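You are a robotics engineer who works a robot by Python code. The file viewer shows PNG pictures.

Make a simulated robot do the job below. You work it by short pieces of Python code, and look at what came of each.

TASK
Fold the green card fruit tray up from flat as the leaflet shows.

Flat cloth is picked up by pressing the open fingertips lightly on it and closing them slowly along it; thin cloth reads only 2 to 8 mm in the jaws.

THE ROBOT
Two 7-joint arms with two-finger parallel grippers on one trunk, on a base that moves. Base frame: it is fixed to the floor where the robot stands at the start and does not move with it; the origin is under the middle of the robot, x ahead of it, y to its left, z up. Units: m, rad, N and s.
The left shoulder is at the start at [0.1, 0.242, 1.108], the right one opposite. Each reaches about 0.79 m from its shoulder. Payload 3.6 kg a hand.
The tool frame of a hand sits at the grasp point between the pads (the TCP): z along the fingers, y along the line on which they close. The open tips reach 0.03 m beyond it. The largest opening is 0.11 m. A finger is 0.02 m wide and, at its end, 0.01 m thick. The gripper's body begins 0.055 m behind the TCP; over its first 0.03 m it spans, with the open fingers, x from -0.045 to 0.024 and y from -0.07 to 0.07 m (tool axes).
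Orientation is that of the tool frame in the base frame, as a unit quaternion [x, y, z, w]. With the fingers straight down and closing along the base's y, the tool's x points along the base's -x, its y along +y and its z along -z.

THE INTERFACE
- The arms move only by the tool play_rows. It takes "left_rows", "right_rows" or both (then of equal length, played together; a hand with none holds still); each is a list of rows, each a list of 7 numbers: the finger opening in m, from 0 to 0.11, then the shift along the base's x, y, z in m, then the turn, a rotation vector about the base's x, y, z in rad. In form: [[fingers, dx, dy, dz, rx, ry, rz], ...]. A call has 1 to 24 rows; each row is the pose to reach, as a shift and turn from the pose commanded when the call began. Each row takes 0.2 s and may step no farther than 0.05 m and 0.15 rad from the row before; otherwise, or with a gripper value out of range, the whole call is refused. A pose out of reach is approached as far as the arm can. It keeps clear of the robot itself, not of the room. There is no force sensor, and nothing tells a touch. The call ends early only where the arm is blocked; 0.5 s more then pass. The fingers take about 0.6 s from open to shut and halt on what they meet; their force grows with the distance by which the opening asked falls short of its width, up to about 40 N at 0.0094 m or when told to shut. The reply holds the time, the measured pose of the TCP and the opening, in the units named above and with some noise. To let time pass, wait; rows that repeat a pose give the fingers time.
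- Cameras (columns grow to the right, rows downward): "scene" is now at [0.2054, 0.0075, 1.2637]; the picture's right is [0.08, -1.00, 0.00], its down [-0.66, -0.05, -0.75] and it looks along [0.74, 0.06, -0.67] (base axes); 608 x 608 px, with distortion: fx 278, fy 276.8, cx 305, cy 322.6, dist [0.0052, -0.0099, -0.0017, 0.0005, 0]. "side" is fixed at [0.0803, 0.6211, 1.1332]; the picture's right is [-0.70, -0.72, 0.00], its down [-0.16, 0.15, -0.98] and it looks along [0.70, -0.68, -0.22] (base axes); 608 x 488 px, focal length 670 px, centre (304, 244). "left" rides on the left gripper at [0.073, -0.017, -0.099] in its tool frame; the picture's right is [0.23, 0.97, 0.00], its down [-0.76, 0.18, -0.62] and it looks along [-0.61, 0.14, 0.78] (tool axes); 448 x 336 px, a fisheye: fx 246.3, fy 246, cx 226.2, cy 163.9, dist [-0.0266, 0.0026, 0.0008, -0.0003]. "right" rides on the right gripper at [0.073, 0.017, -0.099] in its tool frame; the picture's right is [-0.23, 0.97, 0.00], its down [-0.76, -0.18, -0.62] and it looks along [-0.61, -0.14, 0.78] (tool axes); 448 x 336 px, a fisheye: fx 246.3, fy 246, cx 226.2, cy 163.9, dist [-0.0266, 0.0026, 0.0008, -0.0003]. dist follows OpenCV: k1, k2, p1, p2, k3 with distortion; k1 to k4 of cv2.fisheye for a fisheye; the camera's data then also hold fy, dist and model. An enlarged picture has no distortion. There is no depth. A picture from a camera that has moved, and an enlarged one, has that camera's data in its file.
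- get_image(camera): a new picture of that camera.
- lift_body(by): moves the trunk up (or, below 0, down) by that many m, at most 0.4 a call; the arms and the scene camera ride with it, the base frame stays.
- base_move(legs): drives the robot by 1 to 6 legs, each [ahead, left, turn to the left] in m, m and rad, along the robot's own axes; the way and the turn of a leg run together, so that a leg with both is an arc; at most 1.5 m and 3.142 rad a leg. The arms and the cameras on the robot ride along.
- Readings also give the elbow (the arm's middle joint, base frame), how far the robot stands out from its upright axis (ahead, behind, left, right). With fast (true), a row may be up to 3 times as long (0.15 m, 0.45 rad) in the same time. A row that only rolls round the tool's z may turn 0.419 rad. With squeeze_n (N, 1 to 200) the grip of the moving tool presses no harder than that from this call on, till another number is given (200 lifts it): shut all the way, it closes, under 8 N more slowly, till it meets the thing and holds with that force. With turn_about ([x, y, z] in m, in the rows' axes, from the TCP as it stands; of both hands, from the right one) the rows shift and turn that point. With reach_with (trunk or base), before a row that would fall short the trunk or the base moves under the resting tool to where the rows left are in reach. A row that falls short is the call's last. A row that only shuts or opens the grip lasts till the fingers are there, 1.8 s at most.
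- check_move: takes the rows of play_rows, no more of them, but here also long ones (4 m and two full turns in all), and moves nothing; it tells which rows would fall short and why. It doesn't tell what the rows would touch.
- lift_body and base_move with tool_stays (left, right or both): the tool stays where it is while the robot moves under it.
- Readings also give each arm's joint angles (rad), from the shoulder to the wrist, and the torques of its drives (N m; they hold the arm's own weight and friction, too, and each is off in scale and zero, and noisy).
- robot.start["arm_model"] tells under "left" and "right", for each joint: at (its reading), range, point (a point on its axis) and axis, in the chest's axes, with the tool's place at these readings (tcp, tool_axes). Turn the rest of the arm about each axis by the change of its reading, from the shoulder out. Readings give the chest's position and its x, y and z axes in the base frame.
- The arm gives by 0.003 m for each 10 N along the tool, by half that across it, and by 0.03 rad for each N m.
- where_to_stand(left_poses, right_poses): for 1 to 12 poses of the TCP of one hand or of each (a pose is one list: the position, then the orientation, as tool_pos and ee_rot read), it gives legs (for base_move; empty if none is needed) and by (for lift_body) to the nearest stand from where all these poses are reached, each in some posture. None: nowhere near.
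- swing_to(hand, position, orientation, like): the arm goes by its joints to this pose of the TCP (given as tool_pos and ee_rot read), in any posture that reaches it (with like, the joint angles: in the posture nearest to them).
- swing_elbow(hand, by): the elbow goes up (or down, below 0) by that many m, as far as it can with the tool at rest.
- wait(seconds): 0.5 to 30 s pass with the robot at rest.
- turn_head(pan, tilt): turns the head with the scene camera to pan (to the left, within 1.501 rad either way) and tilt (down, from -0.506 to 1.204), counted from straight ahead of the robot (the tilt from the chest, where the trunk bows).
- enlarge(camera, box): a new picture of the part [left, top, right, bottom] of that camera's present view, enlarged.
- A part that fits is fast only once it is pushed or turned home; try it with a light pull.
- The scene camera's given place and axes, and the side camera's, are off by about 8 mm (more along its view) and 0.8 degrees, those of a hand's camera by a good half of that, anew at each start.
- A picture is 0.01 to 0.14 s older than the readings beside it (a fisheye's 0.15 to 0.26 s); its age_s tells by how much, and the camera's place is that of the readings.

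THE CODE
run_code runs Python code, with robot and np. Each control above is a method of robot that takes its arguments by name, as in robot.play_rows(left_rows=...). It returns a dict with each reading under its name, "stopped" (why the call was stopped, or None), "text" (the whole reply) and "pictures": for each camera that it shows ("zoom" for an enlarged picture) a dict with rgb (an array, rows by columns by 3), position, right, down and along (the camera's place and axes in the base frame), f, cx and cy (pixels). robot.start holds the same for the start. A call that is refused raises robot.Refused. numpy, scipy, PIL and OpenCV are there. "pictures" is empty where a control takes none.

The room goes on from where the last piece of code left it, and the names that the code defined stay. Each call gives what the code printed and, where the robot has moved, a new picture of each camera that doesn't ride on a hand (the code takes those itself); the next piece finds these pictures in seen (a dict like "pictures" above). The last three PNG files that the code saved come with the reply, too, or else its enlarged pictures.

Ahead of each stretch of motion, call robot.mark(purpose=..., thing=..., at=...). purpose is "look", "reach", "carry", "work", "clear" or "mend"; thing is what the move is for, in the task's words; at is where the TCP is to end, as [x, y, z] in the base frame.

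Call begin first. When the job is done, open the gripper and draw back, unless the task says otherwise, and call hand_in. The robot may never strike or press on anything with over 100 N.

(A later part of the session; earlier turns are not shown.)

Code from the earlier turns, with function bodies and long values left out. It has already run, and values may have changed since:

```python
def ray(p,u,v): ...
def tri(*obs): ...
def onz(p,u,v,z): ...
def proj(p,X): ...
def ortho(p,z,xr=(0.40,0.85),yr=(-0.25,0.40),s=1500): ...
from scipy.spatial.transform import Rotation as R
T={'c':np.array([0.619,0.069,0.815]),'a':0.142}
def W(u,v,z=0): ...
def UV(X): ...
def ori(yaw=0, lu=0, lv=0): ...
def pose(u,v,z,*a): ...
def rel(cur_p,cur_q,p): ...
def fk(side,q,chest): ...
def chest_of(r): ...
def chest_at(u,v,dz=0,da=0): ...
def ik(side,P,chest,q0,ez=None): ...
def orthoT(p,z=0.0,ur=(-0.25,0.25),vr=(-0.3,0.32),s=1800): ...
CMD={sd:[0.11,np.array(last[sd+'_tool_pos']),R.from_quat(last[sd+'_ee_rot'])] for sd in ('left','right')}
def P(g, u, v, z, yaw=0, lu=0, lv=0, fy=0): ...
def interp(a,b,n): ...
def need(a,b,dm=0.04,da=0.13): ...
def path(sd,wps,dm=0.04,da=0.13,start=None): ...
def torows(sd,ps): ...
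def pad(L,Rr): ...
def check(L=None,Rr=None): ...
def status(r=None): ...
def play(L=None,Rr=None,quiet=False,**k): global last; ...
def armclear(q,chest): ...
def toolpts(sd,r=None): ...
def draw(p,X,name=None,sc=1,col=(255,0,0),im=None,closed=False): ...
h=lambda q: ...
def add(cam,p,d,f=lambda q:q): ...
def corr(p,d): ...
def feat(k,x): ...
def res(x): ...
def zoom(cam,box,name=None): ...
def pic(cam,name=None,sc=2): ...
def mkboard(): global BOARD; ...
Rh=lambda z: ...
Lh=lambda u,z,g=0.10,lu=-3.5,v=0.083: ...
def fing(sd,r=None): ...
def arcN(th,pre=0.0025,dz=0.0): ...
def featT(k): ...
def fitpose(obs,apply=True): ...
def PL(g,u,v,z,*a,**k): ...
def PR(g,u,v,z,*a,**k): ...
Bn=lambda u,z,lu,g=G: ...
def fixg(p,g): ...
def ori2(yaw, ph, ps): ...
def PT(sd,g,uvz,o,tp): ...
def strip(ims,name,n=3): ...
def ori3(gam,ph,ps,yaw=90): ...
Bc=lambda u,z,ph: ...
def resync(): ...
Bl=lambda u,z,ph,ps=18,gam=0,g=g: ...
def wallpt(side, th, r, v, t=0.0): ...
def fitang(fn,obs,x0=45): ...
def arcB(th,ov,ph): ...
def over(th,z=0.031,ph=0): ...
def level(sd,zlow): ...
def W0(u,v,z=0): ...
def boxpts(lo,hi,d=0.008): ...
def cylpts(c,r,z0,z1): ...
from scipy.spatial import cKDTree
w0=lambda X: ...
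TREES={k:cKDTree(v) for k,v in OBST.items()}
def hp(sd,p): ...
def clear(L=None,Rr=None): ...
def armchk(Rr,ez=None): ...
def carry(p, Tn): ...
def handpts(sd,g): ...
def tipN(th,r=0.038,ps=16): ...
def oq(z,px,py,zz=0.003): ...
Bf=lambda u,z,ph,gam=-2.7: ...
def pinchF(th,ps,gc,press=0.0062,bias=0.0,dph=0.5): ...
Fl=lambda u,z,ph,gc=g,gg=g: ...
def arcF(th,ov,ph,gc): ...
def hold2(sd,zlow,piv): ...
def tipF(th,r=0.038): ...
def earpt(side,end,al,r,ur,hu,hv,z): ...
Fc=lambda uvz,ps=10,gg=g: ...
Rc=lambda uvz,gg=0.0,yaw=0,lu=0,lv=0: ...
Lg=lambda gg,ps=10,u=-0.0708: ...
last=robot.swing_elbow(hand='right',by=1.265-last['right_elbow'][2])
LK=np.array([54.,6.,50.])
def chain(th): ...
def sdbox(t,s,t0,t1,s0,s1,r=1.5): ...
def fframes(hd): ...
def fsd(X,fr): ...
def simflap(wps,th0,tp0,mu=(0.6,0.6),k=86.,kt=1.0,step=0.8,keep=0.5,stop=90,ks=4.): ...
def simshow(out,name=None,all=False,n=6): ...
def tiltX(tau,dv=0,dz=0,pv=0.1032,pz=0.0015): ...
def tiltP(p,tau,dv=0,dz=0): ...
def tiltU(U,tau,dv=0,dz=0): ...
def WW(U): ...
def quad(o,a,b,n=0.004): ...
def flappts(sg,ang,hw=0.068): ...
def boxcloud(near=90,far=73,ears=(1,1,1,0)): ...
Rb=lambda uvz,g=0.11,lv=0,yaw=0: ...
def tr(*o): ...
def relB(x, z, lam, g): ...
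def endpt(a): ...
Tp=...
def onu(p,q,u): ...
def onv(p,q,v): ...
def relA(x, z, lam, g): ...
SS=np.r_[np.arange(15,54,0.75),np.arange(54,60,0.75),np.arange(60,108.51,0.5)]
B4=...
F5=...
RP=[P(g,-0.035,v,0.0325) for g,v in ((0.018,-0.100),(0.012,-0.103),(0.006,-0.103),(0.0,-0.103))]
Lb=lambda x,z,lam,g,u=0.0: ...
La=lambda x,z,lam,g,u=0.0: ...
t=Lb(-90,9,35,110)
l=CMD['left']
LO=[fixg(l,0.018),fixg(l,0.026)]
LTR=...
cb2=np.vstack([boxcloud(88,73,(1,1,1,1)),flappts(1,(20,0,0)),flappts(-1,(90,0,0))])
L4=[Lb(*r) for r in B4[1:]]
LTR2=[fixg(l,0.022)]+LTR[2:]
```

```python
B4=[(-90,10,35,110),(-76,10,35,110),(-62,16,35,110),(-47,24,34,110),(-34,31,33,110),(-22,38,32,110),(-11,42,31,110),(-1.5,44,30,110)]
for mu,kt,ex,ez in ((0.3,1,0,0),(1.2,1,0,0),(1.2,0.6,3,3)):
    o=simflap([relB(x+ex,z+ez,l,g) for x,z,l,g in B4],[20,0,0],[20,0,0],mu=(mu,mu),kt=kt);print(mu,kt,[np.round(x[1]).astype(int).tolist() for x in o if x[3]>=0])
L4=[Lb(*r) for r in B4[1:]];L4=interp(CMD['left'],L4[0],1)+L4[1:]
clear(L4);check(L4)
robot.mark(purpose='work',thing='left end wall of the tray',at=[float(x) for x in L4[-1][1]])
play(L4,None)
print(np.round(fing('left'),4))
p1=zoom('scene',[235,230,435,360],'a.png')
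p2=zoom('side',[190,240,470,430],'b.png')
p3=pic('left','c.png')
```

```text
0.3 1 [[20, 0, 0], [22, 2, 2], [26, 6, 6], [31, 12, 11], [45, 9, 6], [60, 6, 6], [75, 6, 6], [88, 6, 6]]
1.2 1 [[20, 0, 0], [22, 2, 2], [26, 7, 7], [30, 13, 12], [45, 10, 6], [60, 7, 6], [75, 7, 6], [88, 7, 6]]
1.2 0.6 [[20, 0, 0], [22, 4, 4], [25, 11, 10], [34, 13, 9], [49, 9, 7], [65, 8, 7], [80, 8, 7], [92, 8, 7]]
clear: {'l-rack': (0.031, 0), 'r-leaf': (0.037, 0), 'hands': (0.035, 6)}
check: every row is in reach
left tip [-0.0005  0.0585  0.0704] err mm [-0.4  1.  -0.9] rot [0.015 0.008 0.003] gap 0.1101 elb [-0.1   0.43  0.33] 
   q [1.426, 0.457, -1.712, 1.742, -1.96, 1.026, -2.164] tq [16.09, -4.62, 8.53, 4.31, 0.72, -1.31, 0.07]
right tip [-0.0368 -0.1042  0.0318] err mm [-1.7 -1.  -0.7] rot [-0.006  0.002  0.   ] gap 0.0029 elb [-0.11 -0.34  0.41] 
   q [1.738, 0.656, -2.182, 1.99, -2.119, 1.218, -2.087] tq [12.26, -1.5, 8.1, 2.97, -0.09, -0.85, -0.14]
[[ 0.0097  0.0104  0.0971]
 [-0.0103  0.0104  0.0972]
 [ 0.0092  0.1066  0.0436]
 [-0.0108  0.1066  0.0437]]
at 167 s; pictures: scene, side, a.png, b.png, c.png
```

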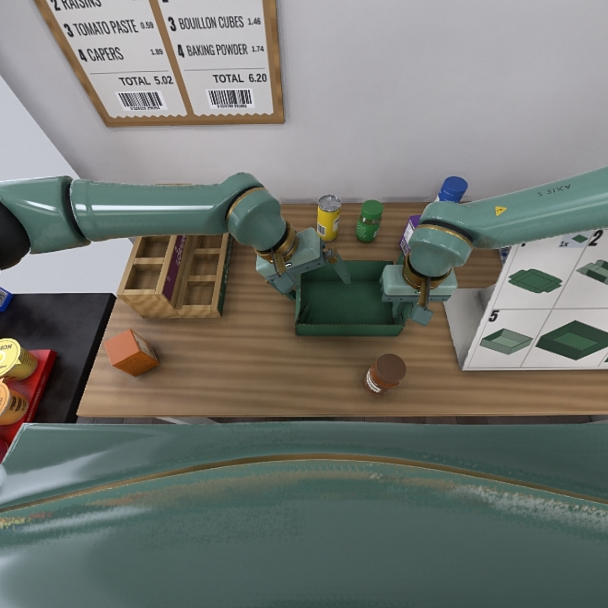

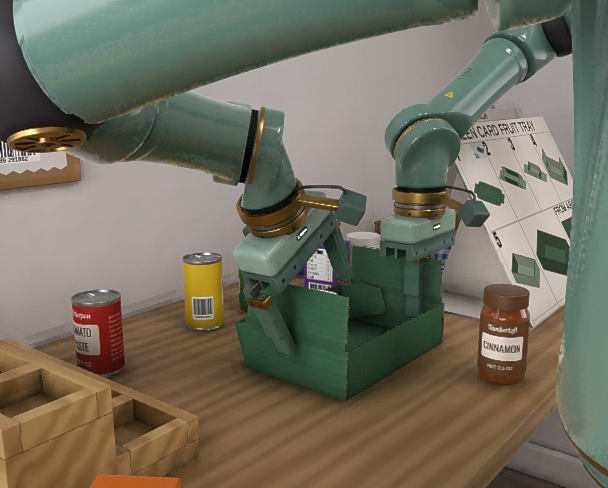

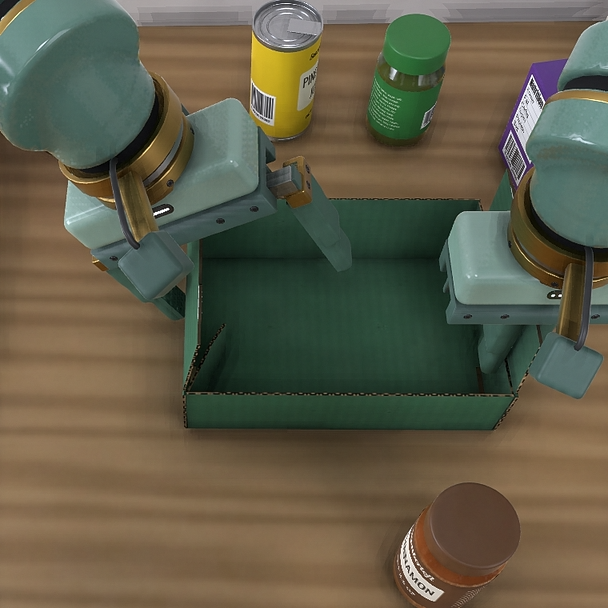

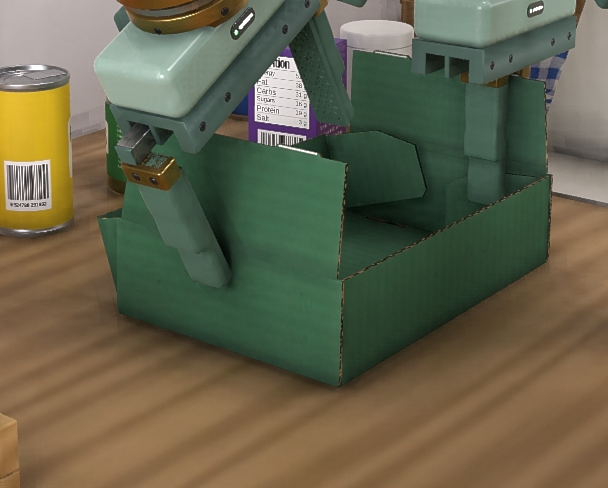

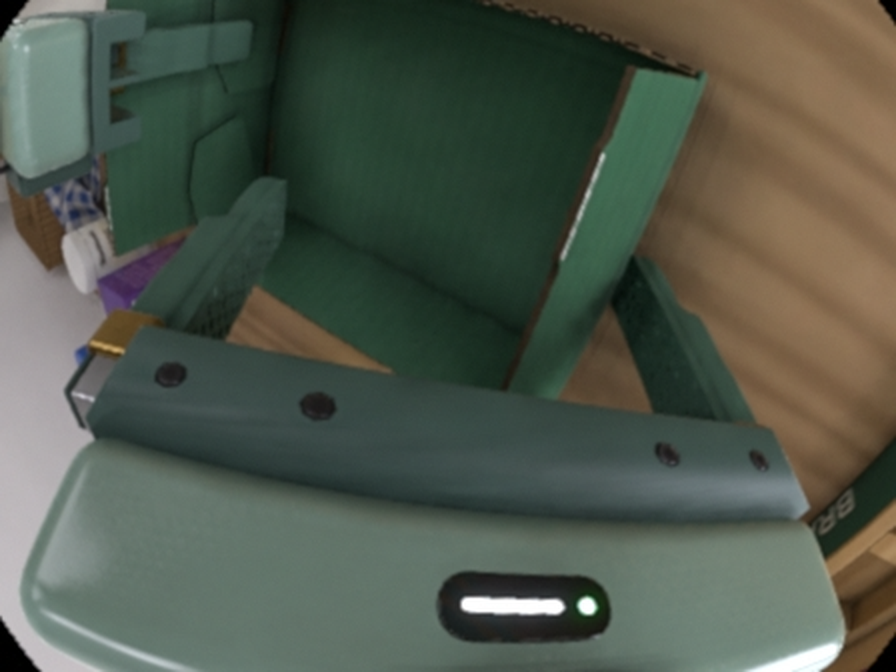

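```python
LR=[Lb(*r) for r in [(-26,49,30,110),(-58,58,30,102),(-88,70,30,78),(-111,80,30,54),(-125,77,30,40)]]
clear(LR);check(LR)
robot.mark(purpose='reach',thing='left inner wall of the tray',at=[float(x) for x in LR[-1][1]])
play(LR,None)
print(np.round(fing('left'),4))
p1=zoom('scene',[235,230,435,360],'a.png')
p2=zoom('side',[170,240,470,440],'b.png')
p3=pic('left','c.png')
for p,n,sc in ((p1,'a.png',2),(p2,'b.png',2),(p3,'c.png',2)):draw(p,WW(Tp),n,sc)
```

```text
clear: {'r-leaf': (0.037, 0), 'l-rack': (0.029, 4)}
check: every row is in reach
left tip [-0.0007  0.2106  0.0851] err mm [-0.8 -0.3 -1.9] rot [0.002 0.001 0.006] gap 0.0676 elb [-0.17  0.54  0.35] 
   q [1.445, 0.899, -1.696, 1.897, -1.765, 1.047, -2.541] tq [13.34, 0.56, 6.91, 1.85, 0.36, -0.23, -0.04]
right tip [-0.0362 -0.1025  0.0333] err mm [-1.2  0.7  0.8] rot [-0.006  0.002  0.002] gap 0.0029 elb [-0.11 -0.34  0.41] 
   q [1.738, 0.651, -2.18, 1.986, -2.119, 1.218, -2.087] tq [12.89, 0.58, 6.36, 2.03, -0.23, 0.27, -0.08]
[[ 0.0095  0.1814  0.1019]
 [-0.0105  0.1812  0.1019]
 [ 0.0091  0.24    0.0682]
 [-0.0109  0.2399  0.0683]]
at 169 s; pictures: scene, side, a.png, b.png, c.png
```

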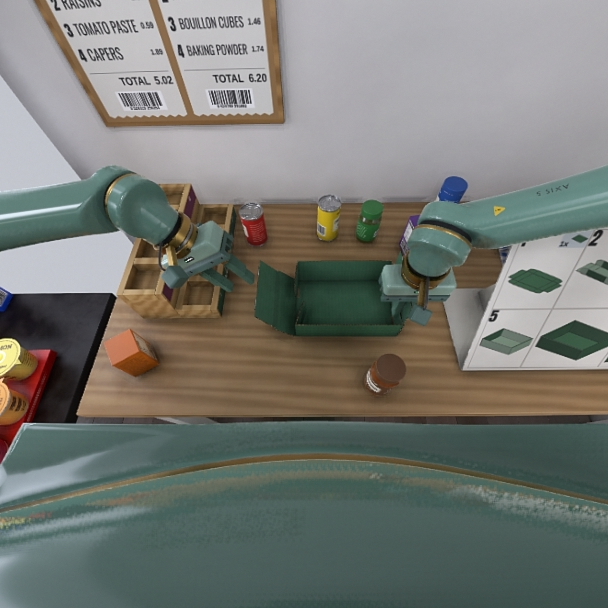

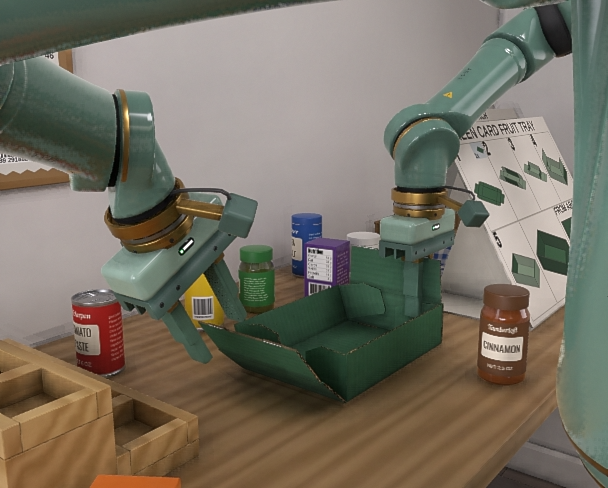

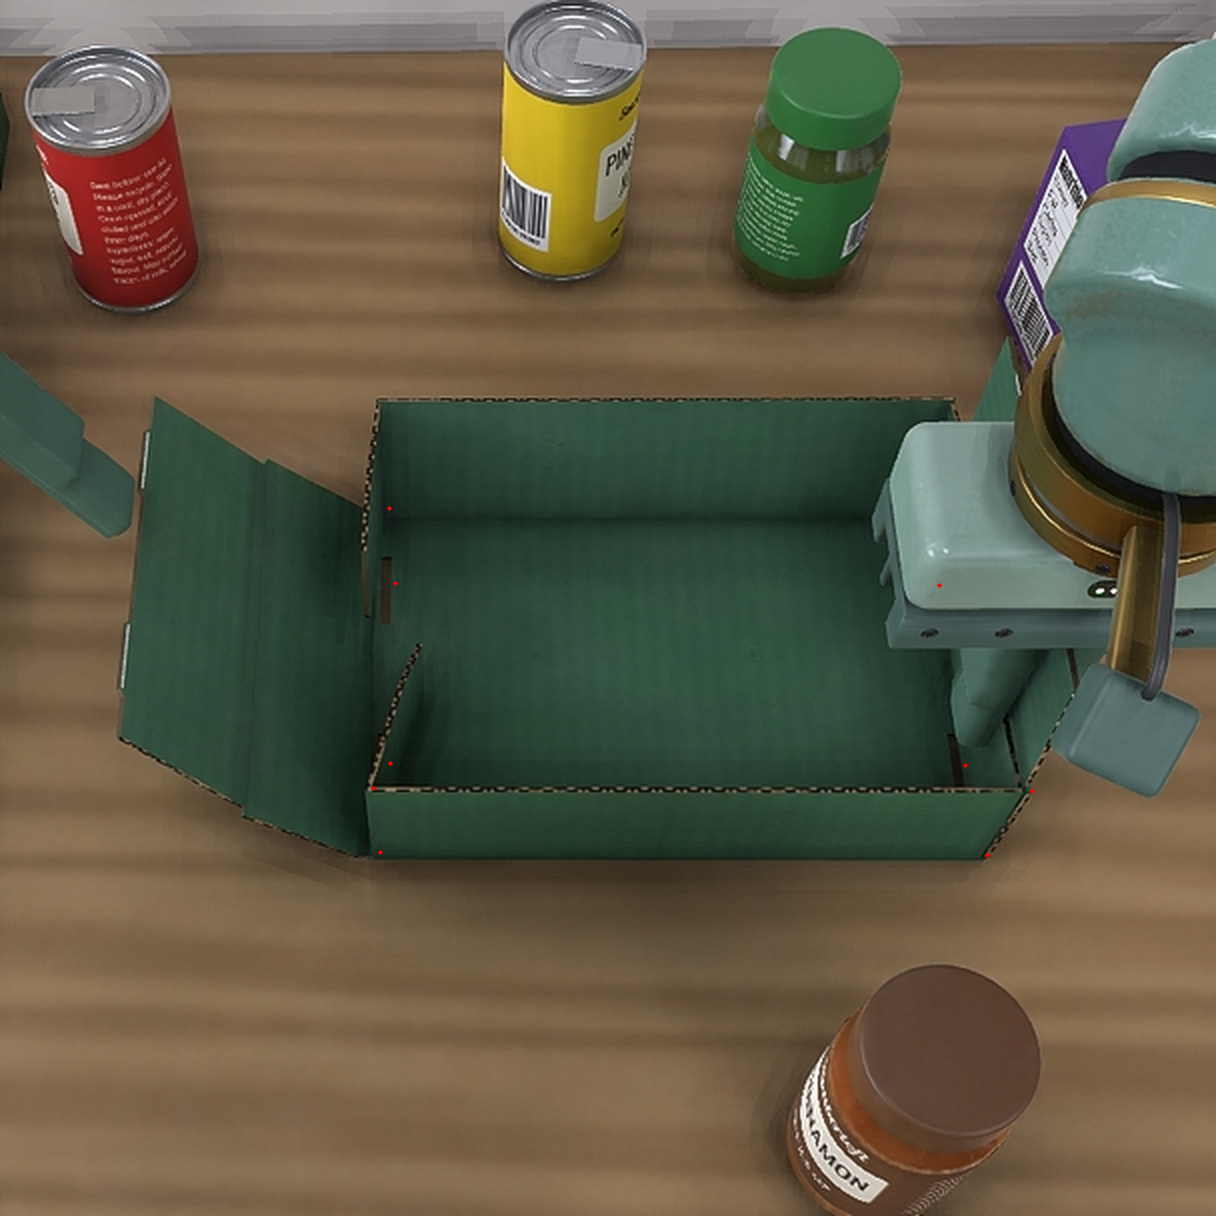

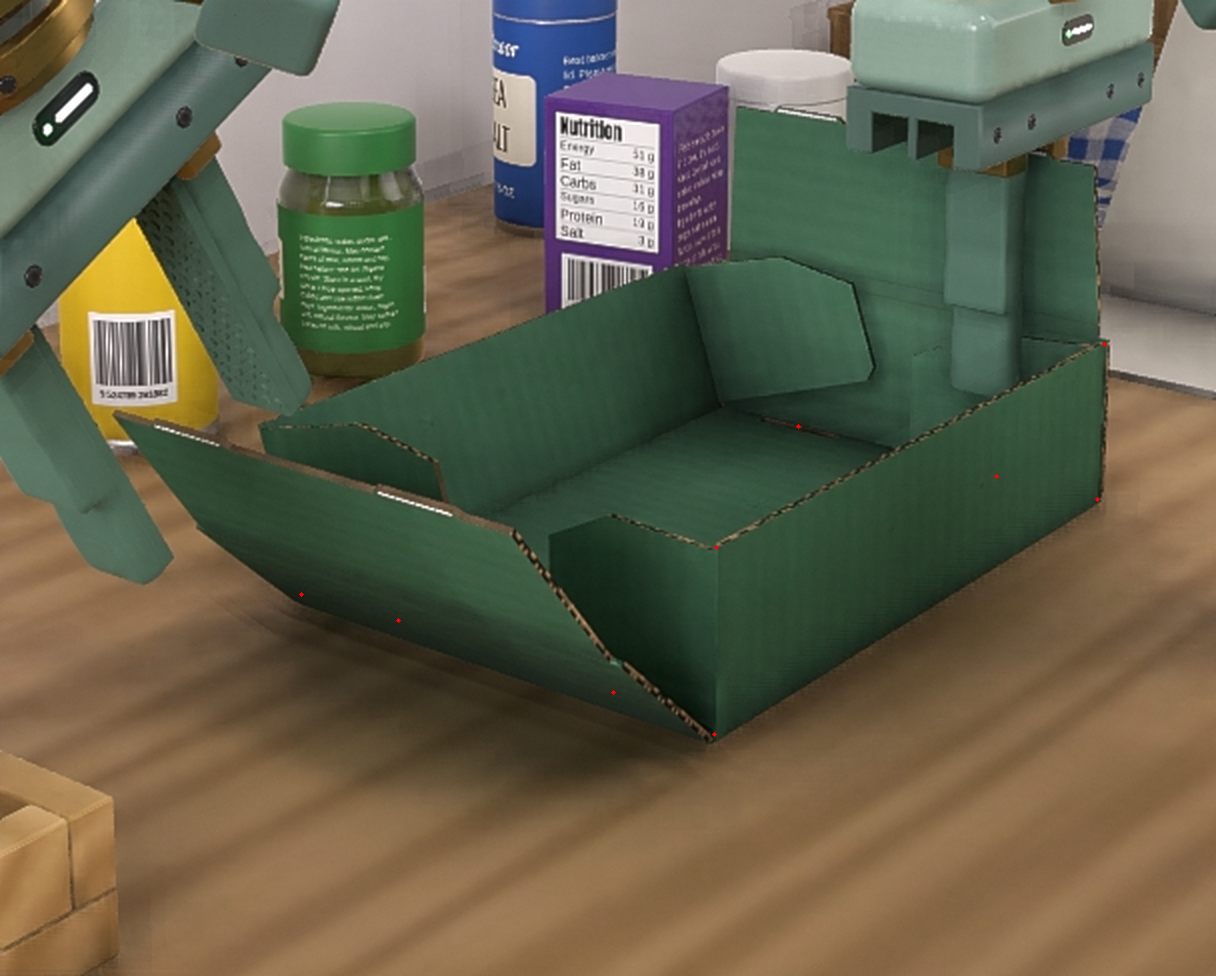

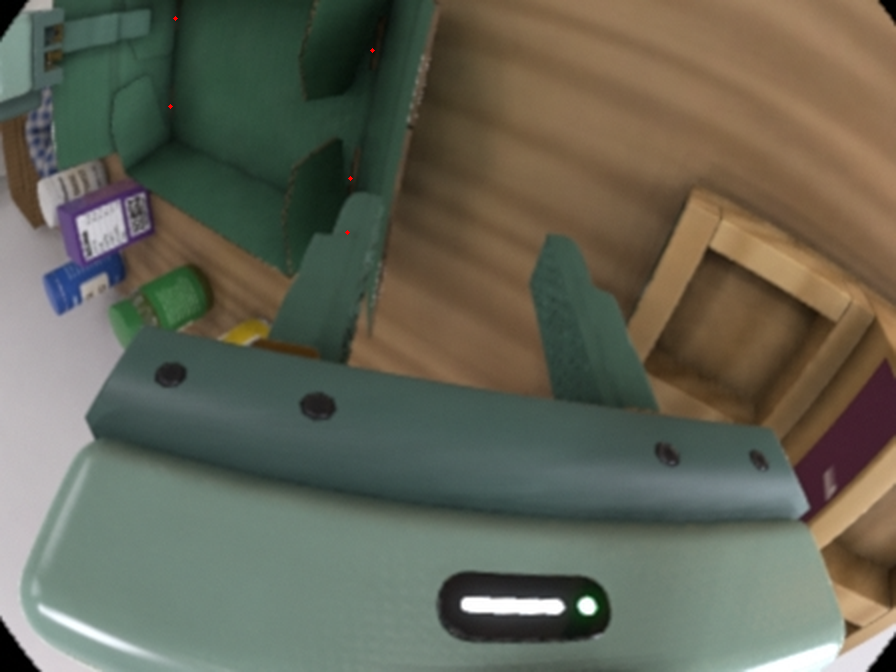

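```python
r=robot.get_image(camera='left');print(r['text'][:900])
print(last['text'][:600])
print('end near',tr((p1,*h((119,738))),(p2,*h((514,531)))),'end far',tr((p1,*h((156,396))),(p2,*h((116,411)))))
print('notch near',tr((p1,*h((243,816))),(p2,*h((612,661)))),'notch far',tr((p1,*h((267,459))),(p2,*h((196,527)))))
print('near ear cham',tr((p1,*h((402,688))),(p2,*h((613,514)))),'tip',tr((p1,*h((420,645))),(p2,*h((549,535)))))
print('near top L',tr((p1,*h((370,789))),(p2,*h((717,548)))),'near top R',tr((p1,*h((1023,790))),(p2,*h((1103,343)))))
print('near bot L',tr((p1,*h((369,857))),(p2,*h((714,739)))),'near bot R',tr((p1,*h((983,859))),(p2,*h((1100,503)))))
print('far top L',tr((p1,*h((378,400))),(p2,*h((261,425)))),'far top R',tr((p1,*h((953,400))),(p2,*h((686,265)))))
print('far ear tip top',tr((p1,*h((364,548))),(p2,*h((437,460)))))
print('slot Lf',UV(onz(p1,*h((386,590)),0.8215)))
p1=zoom('scene',[235,260,335,345],'a.png')
```

```text
taken
time: 168.7
left_tool_pos: [0.577, 0.271, 0.9301]
left_ee_rot: [-0.066, 0.964, -0.257, 0.017]
left_finger_gap: 0.0676
left_joint angles: [1.445, 0.899, -1.696, 1.897, -1.765, 1.047, -2.541]
left_joint torques: [13.34, 0.56, 6.91, 1.85, 0.36, -0.23, -0.04]
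left_elbow: [0.3647, 0.5649, 1.1723]
right_tool_pos: [0.5844, -0.0587, 0.8823]
right_ee_rot: [-0.066, 0.998, -0.003, -0.001]
right_finger_gap: 0.0029
right_joint angles: [1.738, 0.651, -2.18, 1.986, -2.119, 1.218, -2.087]
right_joint torques: [12.89, 0.58, 6.36, 2.03, -0.23, 0.27, -0.08]
right_elbow: [0.5432, -0.3022, 1.2287]
left joints allo
end near (array([-0.0685,  0.1791,  0.0796]), np.float64(0.0001)) end far (array([0.0616, 0.1788, 0.0796]), np.float64(0.0001))
notch near (array([-0.0731,  0.1464,  0.0372]), np.float64(0.0012)) notch far (array([0.0681, 0.146 , 0.0364]), np.float64(0.0))
near ear cham (array([-0.0332,  0.095 ,  0.049 ]), np.float64(0.0001)) tip (array([-0.0084,  0.0899,  0.0352]), np.float64(0.0004))
near top L (array([-0.072 ,  0.1042,  0.0525]), np.float64(0.0001)) near top R (array([-0.0719, -0.1   ,  0.0536]), np.float64(0.0003))
near bot L (array([-0.0736,  0.1067,  0.0029]), np.float64(0.0001)) near bot R (array([-0.0725, -0.102 ,  0.0015]), np.float64(0.0002))
far top L (array([0.0831, 0.1056, 0.0507]), np.float64(0.0002)) far top R (array([ 0.0828, -0.0984,  0.0509]), np.float64(0.0006))
far ear tip top (array([0.0157, 0.1083, 0.0567]), np.float64(0.0004))
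slot Lf [0.0343 0.1035 0.0025]
at 169 s; pictures: a.png
```

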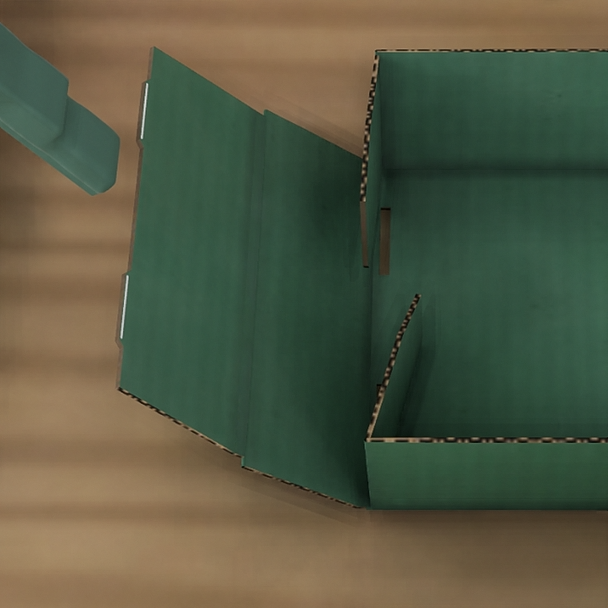

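```python
print(list(r.keys()))
r=robot.check_move(left_rows=[[0.04,0,0,0,0,0,0]]);print({k:v for k,v in r.items() if k!='pictures'})
p3=pic('left','c.png')
for g in (0.04,0.055,0.0676):
    c=CMD['left'];X=np.array(last['left_tool_pos'])+R.from_quat(last['left_ee_rot']).apply([[0.01,s*g/2,0.03] for s in (-1,1)]);print(g,np.round(proj(p3,X)*2))
```

```text
['stopped', 'text', 'taken', 'pictures']
{'stopped': None, 'text': 'every row is in reach', 'every row is in reach': ''}
0.04 [[405. 209.]
 [537. 236.]]
0.055 [[380. 204.]
 [560. 242.]]
0.0676 [[359. 200.]
 [578. 247.]]
at 169 s; pictures: scene, side, c.png
```

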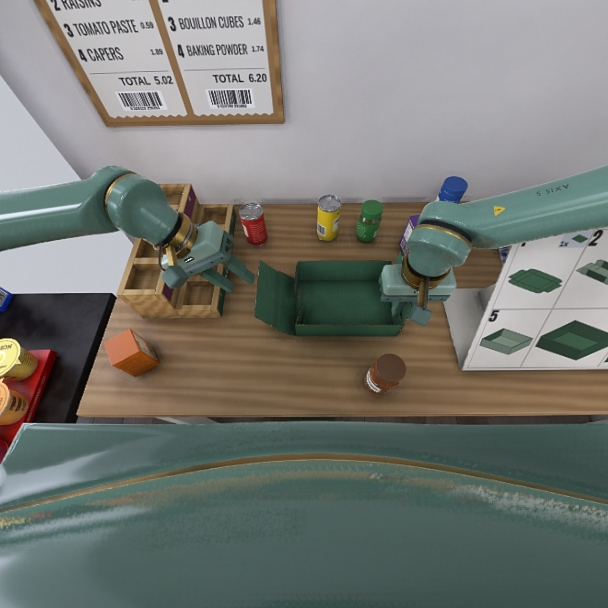

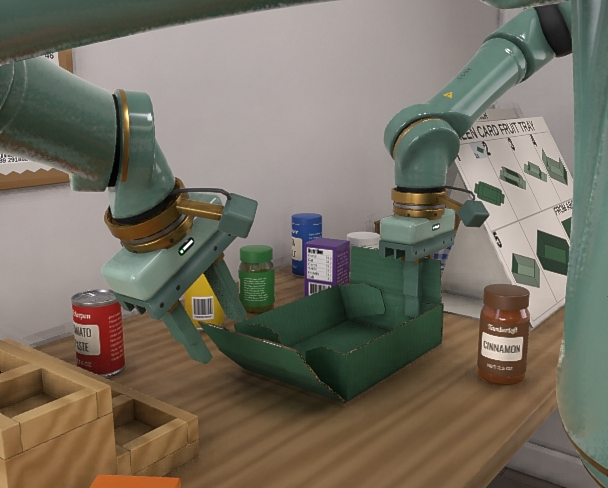

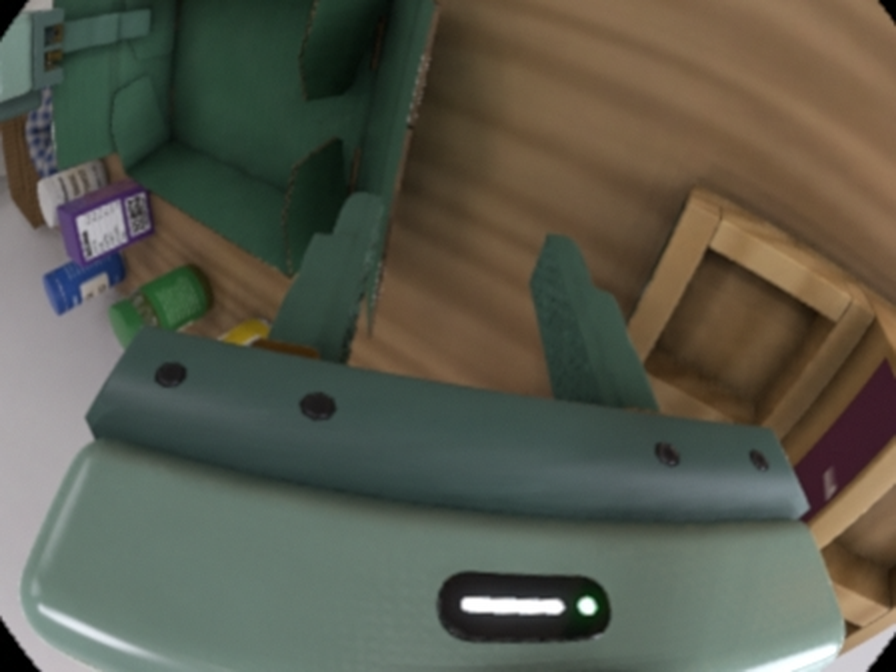

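```python
last=robot.wait(seconds=0.5);status();p3=pic('left','c.png');print(last['text'][-400:])
```

```text
left tip [-0.0017  0.2107  0.0859] err mm [-1.8 -0.3 -1.1] rot [0.004 0.002 0.006] gap 0.0396 elb [-0.17  0.54  0.35] 
   q [1.447, 0.899, -1.696, 1.899, -1.765, 1.051, -2.541] tq [12.98, 0.4, 6.66, 1.79, 0.39, -0.27, -0.05]
right tip [-0.0363 -0.1026  0.0333] err mm [-1.2  0.6  0.8] rot [-0.006  0.002  0.002] gap 0.0029 elb [-0.11 -0.34  0.41] 
   q [1.738, 0.651, -2.18, 1.986, -2.119, 1.218, -2.087] tq [12.38, 0.2, 6.5, 1.75, -0.08, 0.25, -0.13]
2.087]
right_joint torques: [12.38, 0.2, 6.5, 1.75, -0.08, 0.25, -0.13]
right_elbow: [0.5432, -0.3022, 1.2287]
trunk travel left (down, up): [-0.343, 0.42]
robot x, y, heading: [0.1628, 0.064, 0.134]
stands out: [0.493, 0.312, 0.536, 0.486]
chest position: [0.2053, 0.0684, 1.2292]
chest axes: [[0.9838, 0.1394, -0.1123], [-0.1403, 0.9901, 0.0], [0.1112, 0.0158, 0.9937]]
head pan, tilt: [0.0, 1.101]
at 170 s; pictures: scene, side, c.png
```

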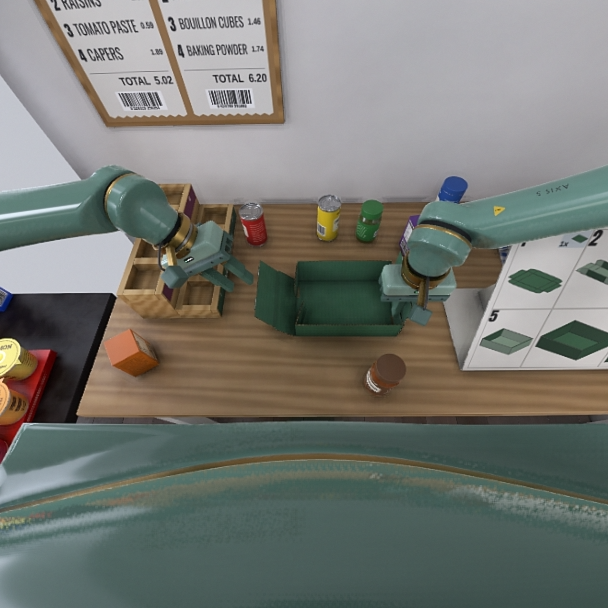

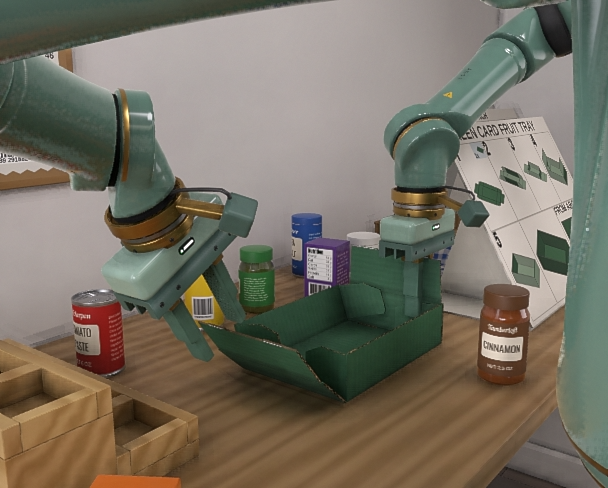

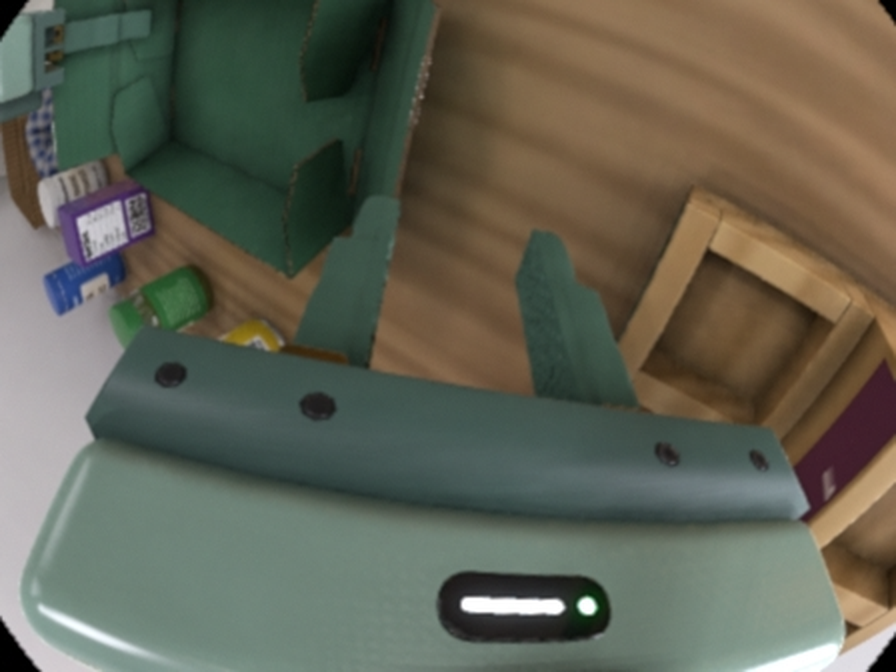

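```python
T['c']=W(-0.0015,0.0027,0);T['a']+=0.008;mkboard();V0=0.1038
Lb=lambda x,z,lam,g,u=0.0:PT('left',g/1000,[u,V0-x/1000,z/1000],ori(0,0,lam),[0,g/2000,0.03])
La=lambda x,z,lam,g,u=0.0:PT('left',g/1000,[u,V0-x/1000,z/1000],ori(0,0,lam),[0,-g/2000,0.03])
SS=np.r_[np.arange(15,53,0.75),np.arange(53,57,0.5),np.arange(57,107.01,0.5)];LEN=np.stack([np.clip(SS,0,53),np.clip(SS-53,0,4),np.clip(SS-57,0,50)],1)
F5=[relA(*r) for r in [(-83,80,30,40),(-76,58,30,40),(-62,46,30,40),(-42,52,30,40),(-22,64,30,40),(-4,77,30,40),(15,84,30,40),(30,81,30,40)]]+[(29,67,30,40),(33,55,29,40),(32,43,24,36),(27,33,17,29),(19,26,10,21),(12,23,4,14)]
for mu,kt,ex,ez in ((0.3,1,0,0),(1.2,1,0,0),(0.6,0.6,2,2),(0.7,1.6,-2,-2),(0.3,0.6,-2,0)):
    o=simflap([(x+ex,z+ez,l,g) for x,z,l,g in F5],[41.5,6,5],[41.5,6,5],mu=(mu,mu),kt=kt,keep=0.46,stop=91,ks=20);print(mu,kt)
    print('  '.join('%d:%d/%d A%.1f@%d B%.1f'%(i,th[0],th.sum(),Fs[0][0],Fs[0][1],Fs[1][0]) for hd,th,Fs,i,tp in o if i>=0))
    if mu==0.3 and kt==0.6:simshow(o,'a.png',n=5)
LF=[La(*r) for r in F5]
clear(LF);check(LF);print([round(float(np.linalg.norm(b[1]-a[1])),3) for a,b in zip([CMD['left']]+LF,LF)])
```

```text
0.3 1
0:41/52 A0.0@0 B0.0  1:41/52 A0.0@0 B0.0  2:41/52 A0.0@0 B0.0  3:48/66 A0.1@98 B0.0  4:67/87 A0.6@67 B0.0  5:75/113 A0.7@78 B0.0  6:75/135 A0.6@93 B0.0  7:75/150 A0.7@96 B0.0  8:83/164 A0.9@92 B0.8  9:86/184 A1.2@90 B1.3  10:88/204 A1.4@89 B1.3  11:88/223 A1.6@90 B2.4  12:86/238 A1.8@91 B3.3  13:86/251 A2.0@90 B4.4
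1.2 1
0:41/52 A0.0@0 B0.0  1:41/52 A0.0@0 B0.0  2:41/52 A0.0@0 B0.0  3:48/67 A0.1@98 B0.0  4:67/86 A0.5@67 B0.0  5:78/107 A0.6@77 B0.0  6:83/127 A0.5@88 B0.0  7:89/142 A0.6@92 B0.0  8:91/161 A1.0@85 B0.0  9:92/184 A1.2@85 B0.0  10:91/207 A1.5@86 B0.0  11:91/226 A1.7@88 B0.0  12:86/238 A1.8@90 B1.3  13:86/251 A2.0@90 B4.8
0.6 0.6
0:41/52 A0.0@0 B0.0  1:41/52 A0.0@0 B0.0  2:41/53 A0.0@107 B0.0  3:49/69 A0.2@74 B0.0  4:67/95 A0.5@68 B0.0  5:68/125 A0.5@85 B0.0  6:65/140 A0.4@105 B0.0  7:66/156 A0.0@0 B8.2  8:50/184 A0.0@0 B1.2  9:42/195 A0.0@0 B1.1  10:38/200 A0.0@0 B1.0  11:37/203 A0.0@0 B1.0  12:33/200 A0.0@0 B1.0  13:31/196 A0.0@0 B1.0
0.7 1.6
0:41/52 A0.0@0 B0.0  1:41/52 A0.0@0 B0.0  2:41/52 A0.0@0 B0.0  3:48/63 A0.1@97 B0.0  4:66/81 A0.5@65 B0.0  5:79/101 A0.7@74 B0.0  6:88/120 A0.7@83 B0.0  7:91/140 A1.0@87 B0.0  8:93/162 A1.8@80 B0.0  9:93/189 A2.4@82 B0.0  10:91/212 A2.6@85 B0.0  11:83/223 A2.4@93 B0.2  12:80/235 A2.6@94 B1.6  13:83/251 A3.2@92 B2.8
0.3 0.6
0:41/52 A0.0@0 B0.0  1:41/52 A0.0@0 B0.0  2:41/52 A0.0@0 B0.0  3:46/66 A0.1@99 B0.0  4:64/89 A0.5@68 B0.0  5:65/124 A0.5@83 B0.0  6:61/140 A0.4@104 B0.0  7:62/157 A0.0@0 B8.8  8:41/176 A0.0@0 B1.3  9:34/189 A0.0@0 B1.2  10:31/196 A0.0@0 B1.2  11:30/199 A0.0@0 B1.2  12:27/195 A0.0@0 B1.2  13:25/193 A0.0@0 B1.2
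0 [-94, 75, 30, 40] a [42, 6, 5] sum 52 A 0.0N@0 B 0.0N@0
1 [-87, 53, 30, 40] a [42, 6, 5] sum 52 A 0.0N@0 B 0.0N@0
2 [-73, 41, 30, 40] a [42, 6, 5] sum 52 A 0.0N@0 B 0.0N@0
3 [-53, 47, 30, 40] a [47, 11, 9] sum 66 A 0.1N@99 B 0.0N@0
4 [-33, 59, 30, 40] a [64, 15, 11] sum 89 A 0.5N@68 B 0.0N@0
5 [-15, 72, 30, 40] a [66, 31, 27] sum 124 A 0.5N@83 B 0.0N@0
6 [4, 79, 30, 40] a [62, 41, 38] sum 140 A 0.4N@104 B 0.0N@0
7 [19, 76, 30, 40] a [63, 71, 25] sum 157 A 0.0N@0 B 8.8N@57
8 [27, 67, 30, 40] a [42, 78, 56] sum 176 A 0.0N@0 B 1.3N@79
9 [31, 55, 29, 40] a [35, 85, 70] sum 189 A 0.0N@0 B 1.2N@86
10 [30, 43, 24, 36] a [32, 88, 77] sum 196 A 0.0N@0 B 1.2N@89
11 [25, 33, 17, 29] a [31, 89, 80] sum 199 A 0.0N@0 B 1.2N@90
12 [17, 26, 10, 21] a [27, 88, 81] sum 195 A 0.0N@0 B 1.2N@90
13 [10, 23, 4, 14] a [26, 87, 81] sum 193 A 0.0N@0 B 1.2N@91
clear: {'l-rack': (0.007, 1), 'r-leaf': (0.037, 0)}
check: every row is in reach
[0.023, 0.023, 0.018, 0.021, 0.023, 0.022, 0.02, 0.015, 0.012, 0.012, 0.009, 0.006, 0.004, 0.001]
at 170 s; pictures: scene, side, a.png
```

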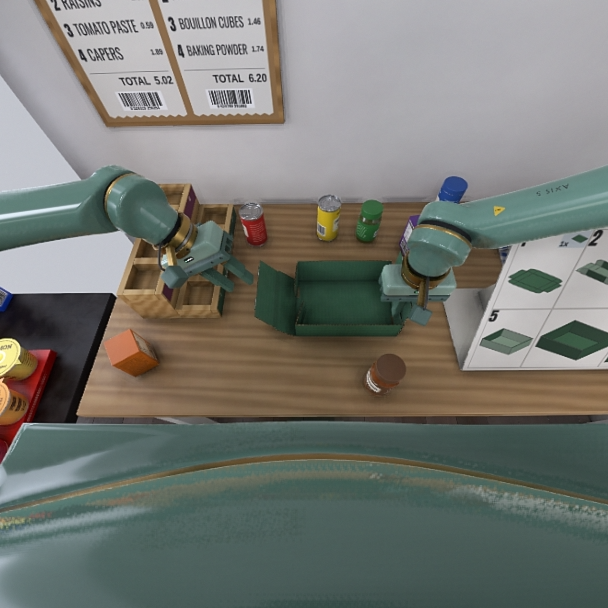

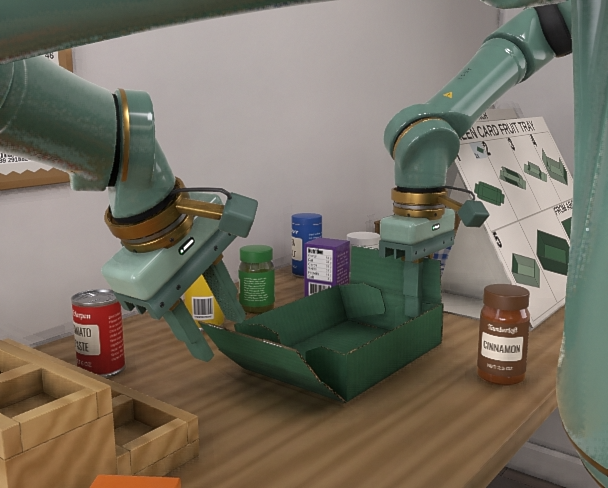

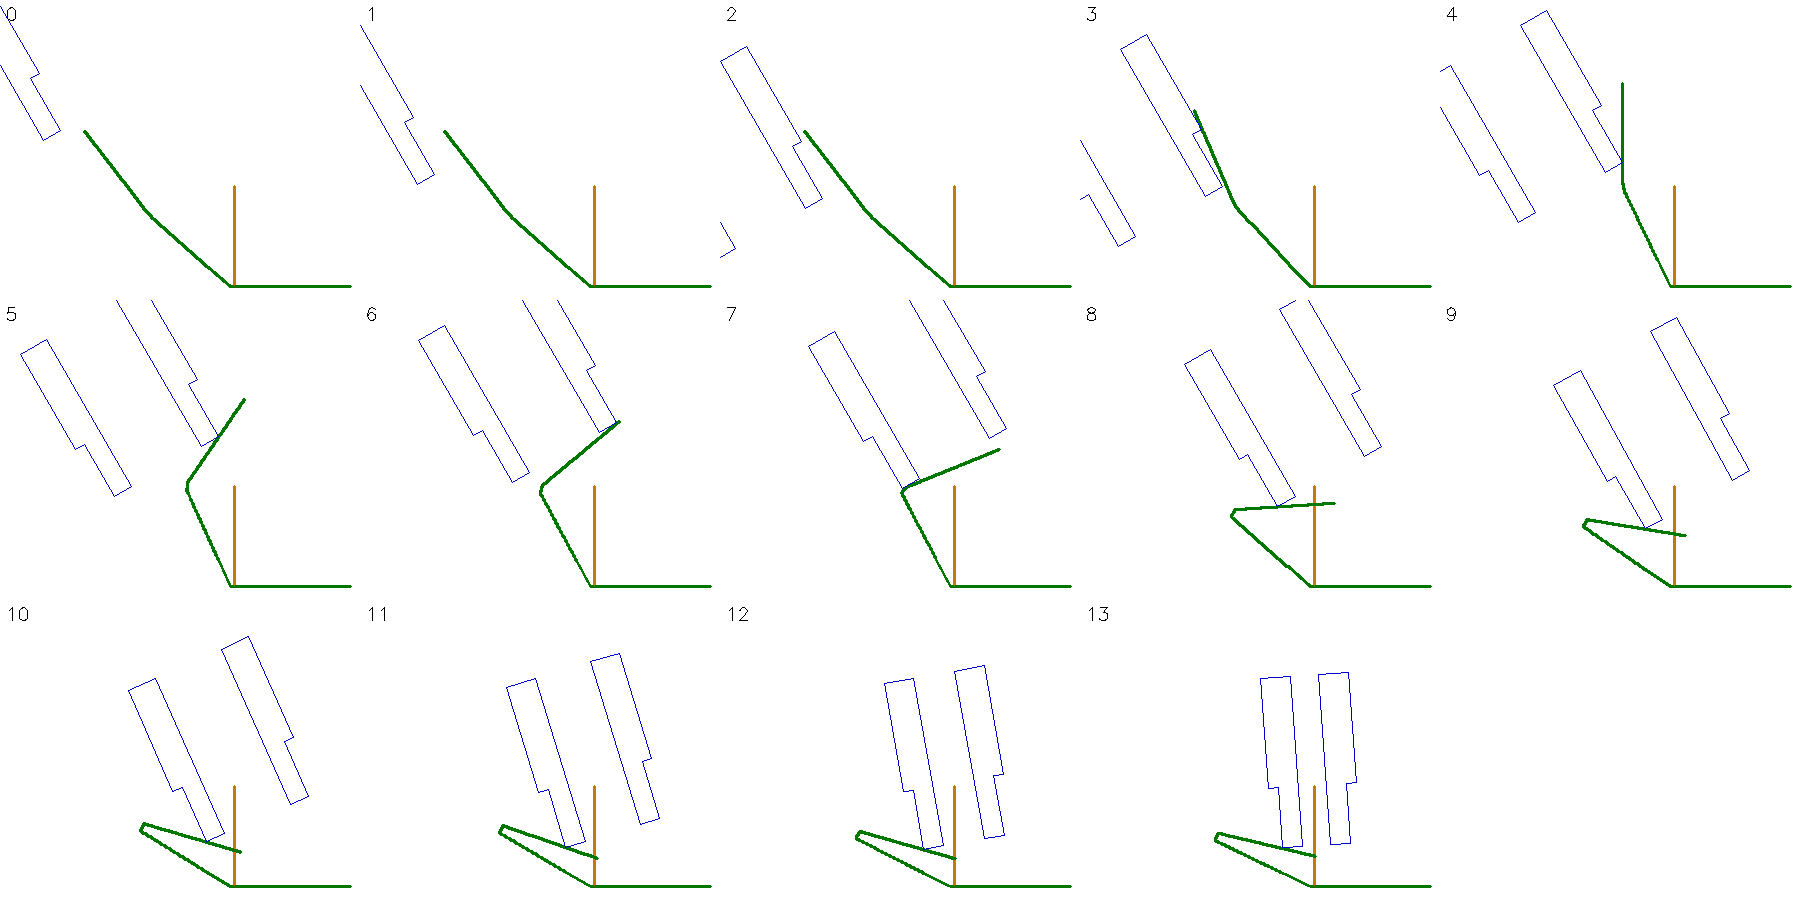

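```python
F5=[relA(*r) for r in [(-79,80,28,40),(-70,60,28,40),(-58,49,29,40),(-40,52,30,40),(-21,61,30,40),(-3,71,30,40),(14,76,30,40),(28,74,30,40)]]+[(27,63,30,40),(32,53,29,40),(32,42,24,36),(27,33,17,29),(19,26,10,21),(12,23,4,14)]
for mu,kt,ex,ez in ((0.3,1,0,0),(1.2,1,0,0),(0.6,0.6,2,2),(0.7,1.6,-2,-2),(0.3,0.7,-2,0)):
    o=simflap([(x+ex,z+ez,l,g) for x,z,l,g in F5],[41.5,6,5],[41.5,6,5],mu=(mu,mu),kt=kt,keep=0.46,stop=91,ks=20);print(mu,kt)
    print('  '.join('%d:%d/%d A%.1f@%d B%.1f'%(i,th[0],th.sum(),Fs[0][0],Fs[0][1],Fs[1][0]) for hd,th,Fs,i,tp in o if i>=0))
LF=[La(*r) for r in F5]
clear(LF);print([round(float(TREES['rack'].query(hp('left',l))[0].min()),3) for l in LF[:5]])
```

```text
0.3 1
0:41/52 A0.0@0 B0.0  1:41/52 A0.0@0 B0.0  2:29/64 A4.4@95 B0.0  3:48/69 A0.2@65 B0.0  4:67/91 A0.6@63 B0.0  5:79/114 A0.8@70 B0.0  6:82/138 A0.9@82 B0.0  7:84/154 A1.0@83 B0.0  8:79/170 A1.0@92 B0.7  9:84/187 A1.2@91 B1.5  10:88/206 A1.4@90 B2.0  11:88/223 A1.6@90 B2.4  12:86/238 A1.8@91 B3.3  13:86/251 A2.0@90 B4.4
1.2 1
0:41/52 A0.0@0 B0.0  1:41/52 A0.0@0 B0.0  2:29/63 A12.3@88 B0.0  3:48/73 A0.3@65 B0.0  4:66/93 A0.5@63 B0.0  5:79/113 A0.6@70 B0.0  6:88/130 A0.7@78 B0.0  7:91/148 A0.8@84 B0.0  8:92/166 A1.2@80 B0.0  9:92/188 A1.3@83 B0.0  10:91/208 A1.5@86 B0.0  11:91/226 A1.7@88 B0.0  12:86/238 A1.8@90 B1.3  13:86/251 A2.0@90 B4.8
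0.6 0.6
0:41/52 A0.0@0 B0.0  1:41/52 A0.0@0 B0.0  2:31/67 A3.6@89 B0.0  3:50/74 A0.3@66 B0.0  4:68/97 A0.6@65 B0.0  5:74/127 A0.6@76 B0.0  6:68/146 A0.5@96 B0.0  7:75/157 A0.5@94 B0.8  8:82/168 A0.6@91 B1.3  9:88/184 A0.7@89 B2.2  10:92/204 A0.9@88 B4.4  11:93/223 A1.0@87 B5.5  12:91/240 A1.2@87 B3.6  13:91/254 A1.3@87 B4.3
0.7 1.6
0:41/52 A0.0@0 B0.0  1:41/52 A0.0@0 B0.0  2:42/53 A0.0@107 B0.0  3:49/65 A0.1@96 B0.0  4:66/81 A0.6@62 B0.0  5:82/101 A0.8@68 B0.0  6:91/121 A1.1@74 B0.0  7:92/148 A1.4@80 B0.0  8:94/169 A2.3@76 B0.0  9:93/193 A2.6@81 B0.0  10:91/213 A2.6@86 B0.0  11:83/223 A2.4@93 B0.2  12:80/235 A2.6@94 B1.6  13:83/251 A3.2@92 B2.8
0.3 0.7
0:41/52 A0.0@0 B0.0  1:41/52 A0.0@0 B0.0  2:42/54 A0.0@107 B0.0  3:47/67 A0.1@98 B0.0  4:65/87 A0.6@64 B0.0  5:75/119 A0.8@72 B0.0  6:68/146 A0.6@92 B0.0  7:70/158 A0.6@94 B0.5  8:77/170 A0.7@92 B0.9  9:81/186 A0.8@92 B0.9  10:84/204 A1.0@92 B1.5  11:84/221 A1.1@92 B2.3  12:81/235 A1.2@92 B2.7  13:84/250 A1.4@90 B1.9
clear: {'l-rack': (0.016, 1), 'r-leaf': (0.037, 0)}
[0.018, 0.016, 0.019, 0.034, 0.044]
at 170 s; pictures: none, as the robot has not moved
```

```python
F5[:5]=[relA(*r) for r in [(-80,81,30,40),(-73,61,30,40),(-63,44,30,40),(-42,50,30,40),(-21,61,30,40)]]
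for mu,kt,ex,ez in ((0.3,1,0,0),(1.2,1,2,2),(0.6,0.6,2,2),(0.7,1.6,-2,-2)):
    o=simflap([(x+ex,z+ez,l,g) for x,z,l,g in F5],[41.5,6,5],[41.5,6,5],mu=(mu,mu),kt=kt,keep=0.46,stop=91,ks=20);print(mu,kt)
    print('  '.join('%d:%d/%d A%.1f@%d B%.1f'%(i,th[0],th.sum(),Fs[0][0],Fs[0][1],Fs[1][0]) for hd,th,Fs,i,tp in o if i>=0))
LF=[La(*r) for r in F5]
print([round(float(TREES['rack'].query(hp('left',l))[0].min()),3) for l in LF[:5]])
D=TREES['rack'].data;U=np.array([UV(x) for x in D]);print(U.min(0),U.max(0))
p3=pic('left');p2=zoom('side',[60,330,260,480]);top=D[(U[:,2]<0.045)&(U[:,2]>0.036)&((U[:,1]<U[:,1].min()+0.008)|(U[:,0]<U[:,0].min()+0.006))]
draw(p3,top,'c.png',2);draw(p2,top,'b.png',1);print('')
```

```text
0.3 1
0:41/52 A0.0@0 B0.0  1:41/52 A0.0@0 B0.0  2:41/52 A0.0@0 B0.0  3:48/66 A0.1@96 B0.0  4:68/86 A0.6@63 B0.0  5:80/111 A0.8@70 B0.0  6:82/138 A0.9@82 B0.0  7:84/154 A1.0@83 B0.0  8:79/170 A1.0@92 B0.7  9:84/187 A1.2@91 B1.5  10:88/206 A1.4@90 B2.0  11:88/223 A1.6@90 B2.4  12:86/238 A1.8@91 B3.3  13:86/251 A2.0@90 B4.4
1.2 1
0:41/52 A0.0@0 B0.0  1:41/52 A0.0@0 B0.0  2:41/52 A0.0@0 B0.0  3:49/68 A0.2@96 B0.0  4:70/88 A0.5@64 B0.0  5:82/110 A0.6@72 B0.0  6:88/129 A0.6@81 B0.0  7:91/147 A0.7@87 B0.0  8:92/164 A1.1@83 B0.0  9:92/184 A1.3@86 B0.0  10:92/204 A1.4@87 B1.5  11:93/223 A1.7@87 B5.0  12:91/240 A1.9@87 B2.3  13:91/254 A2.2@87 B4.5
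0.6 0.6
0:41/52 A0.0@0 B0.0  1:41/52 A0.0@0 B0.0  2:41/52 A0.0@0 B0.0  3:48/69 A0.2@80 B0.0  4:69/93 A0.6@65 B0.0  5:74/127 A0.6@76 B0.0  6:68/146 A0.5@96 B0.0  7:75/157 A0.5@94 B0.8  8:82/168 A0.6@91 B1.3  9:88/184 A0.7@89 B2.2  10:92/204 A0.9@88 B4.4  11:93/223 A1.0@87 B5.5  12:91/240 A1.2@87 B3.6  13:91/254 A1.3@87 B4.3
0.7 1.6
0:41/52 A0.0@0 B0.0  1:41/52 A0.0@0 B0.0  2:41/52 A0.0@0 B0.0  3:48/62 A0.1@95 B0.0  4:66/81 A0.6@62 B0.0  5:82/101 A0.8@68 B0.0  6:91/121 A1.1@74 B0.0  7:92/148 A1.4@80 B0.0  8:94/169 A2.3@76 B0.0  9:93/193 A2.6@81 B0.0  10:91/213 A2.6@86 B0.0  11:83/223 A2.4@93 B0.2  12:80/235 A2.6@94 B1.6  13:83/251 A3.2@92 B2.8
[0.015, 0.01, 0.01, 0.032, 0.044]
[-0.0263  0.2628  0.    ] [0.3024 0.4204 0.1   ]
at 170 s; pictures: c.png, b.png
```

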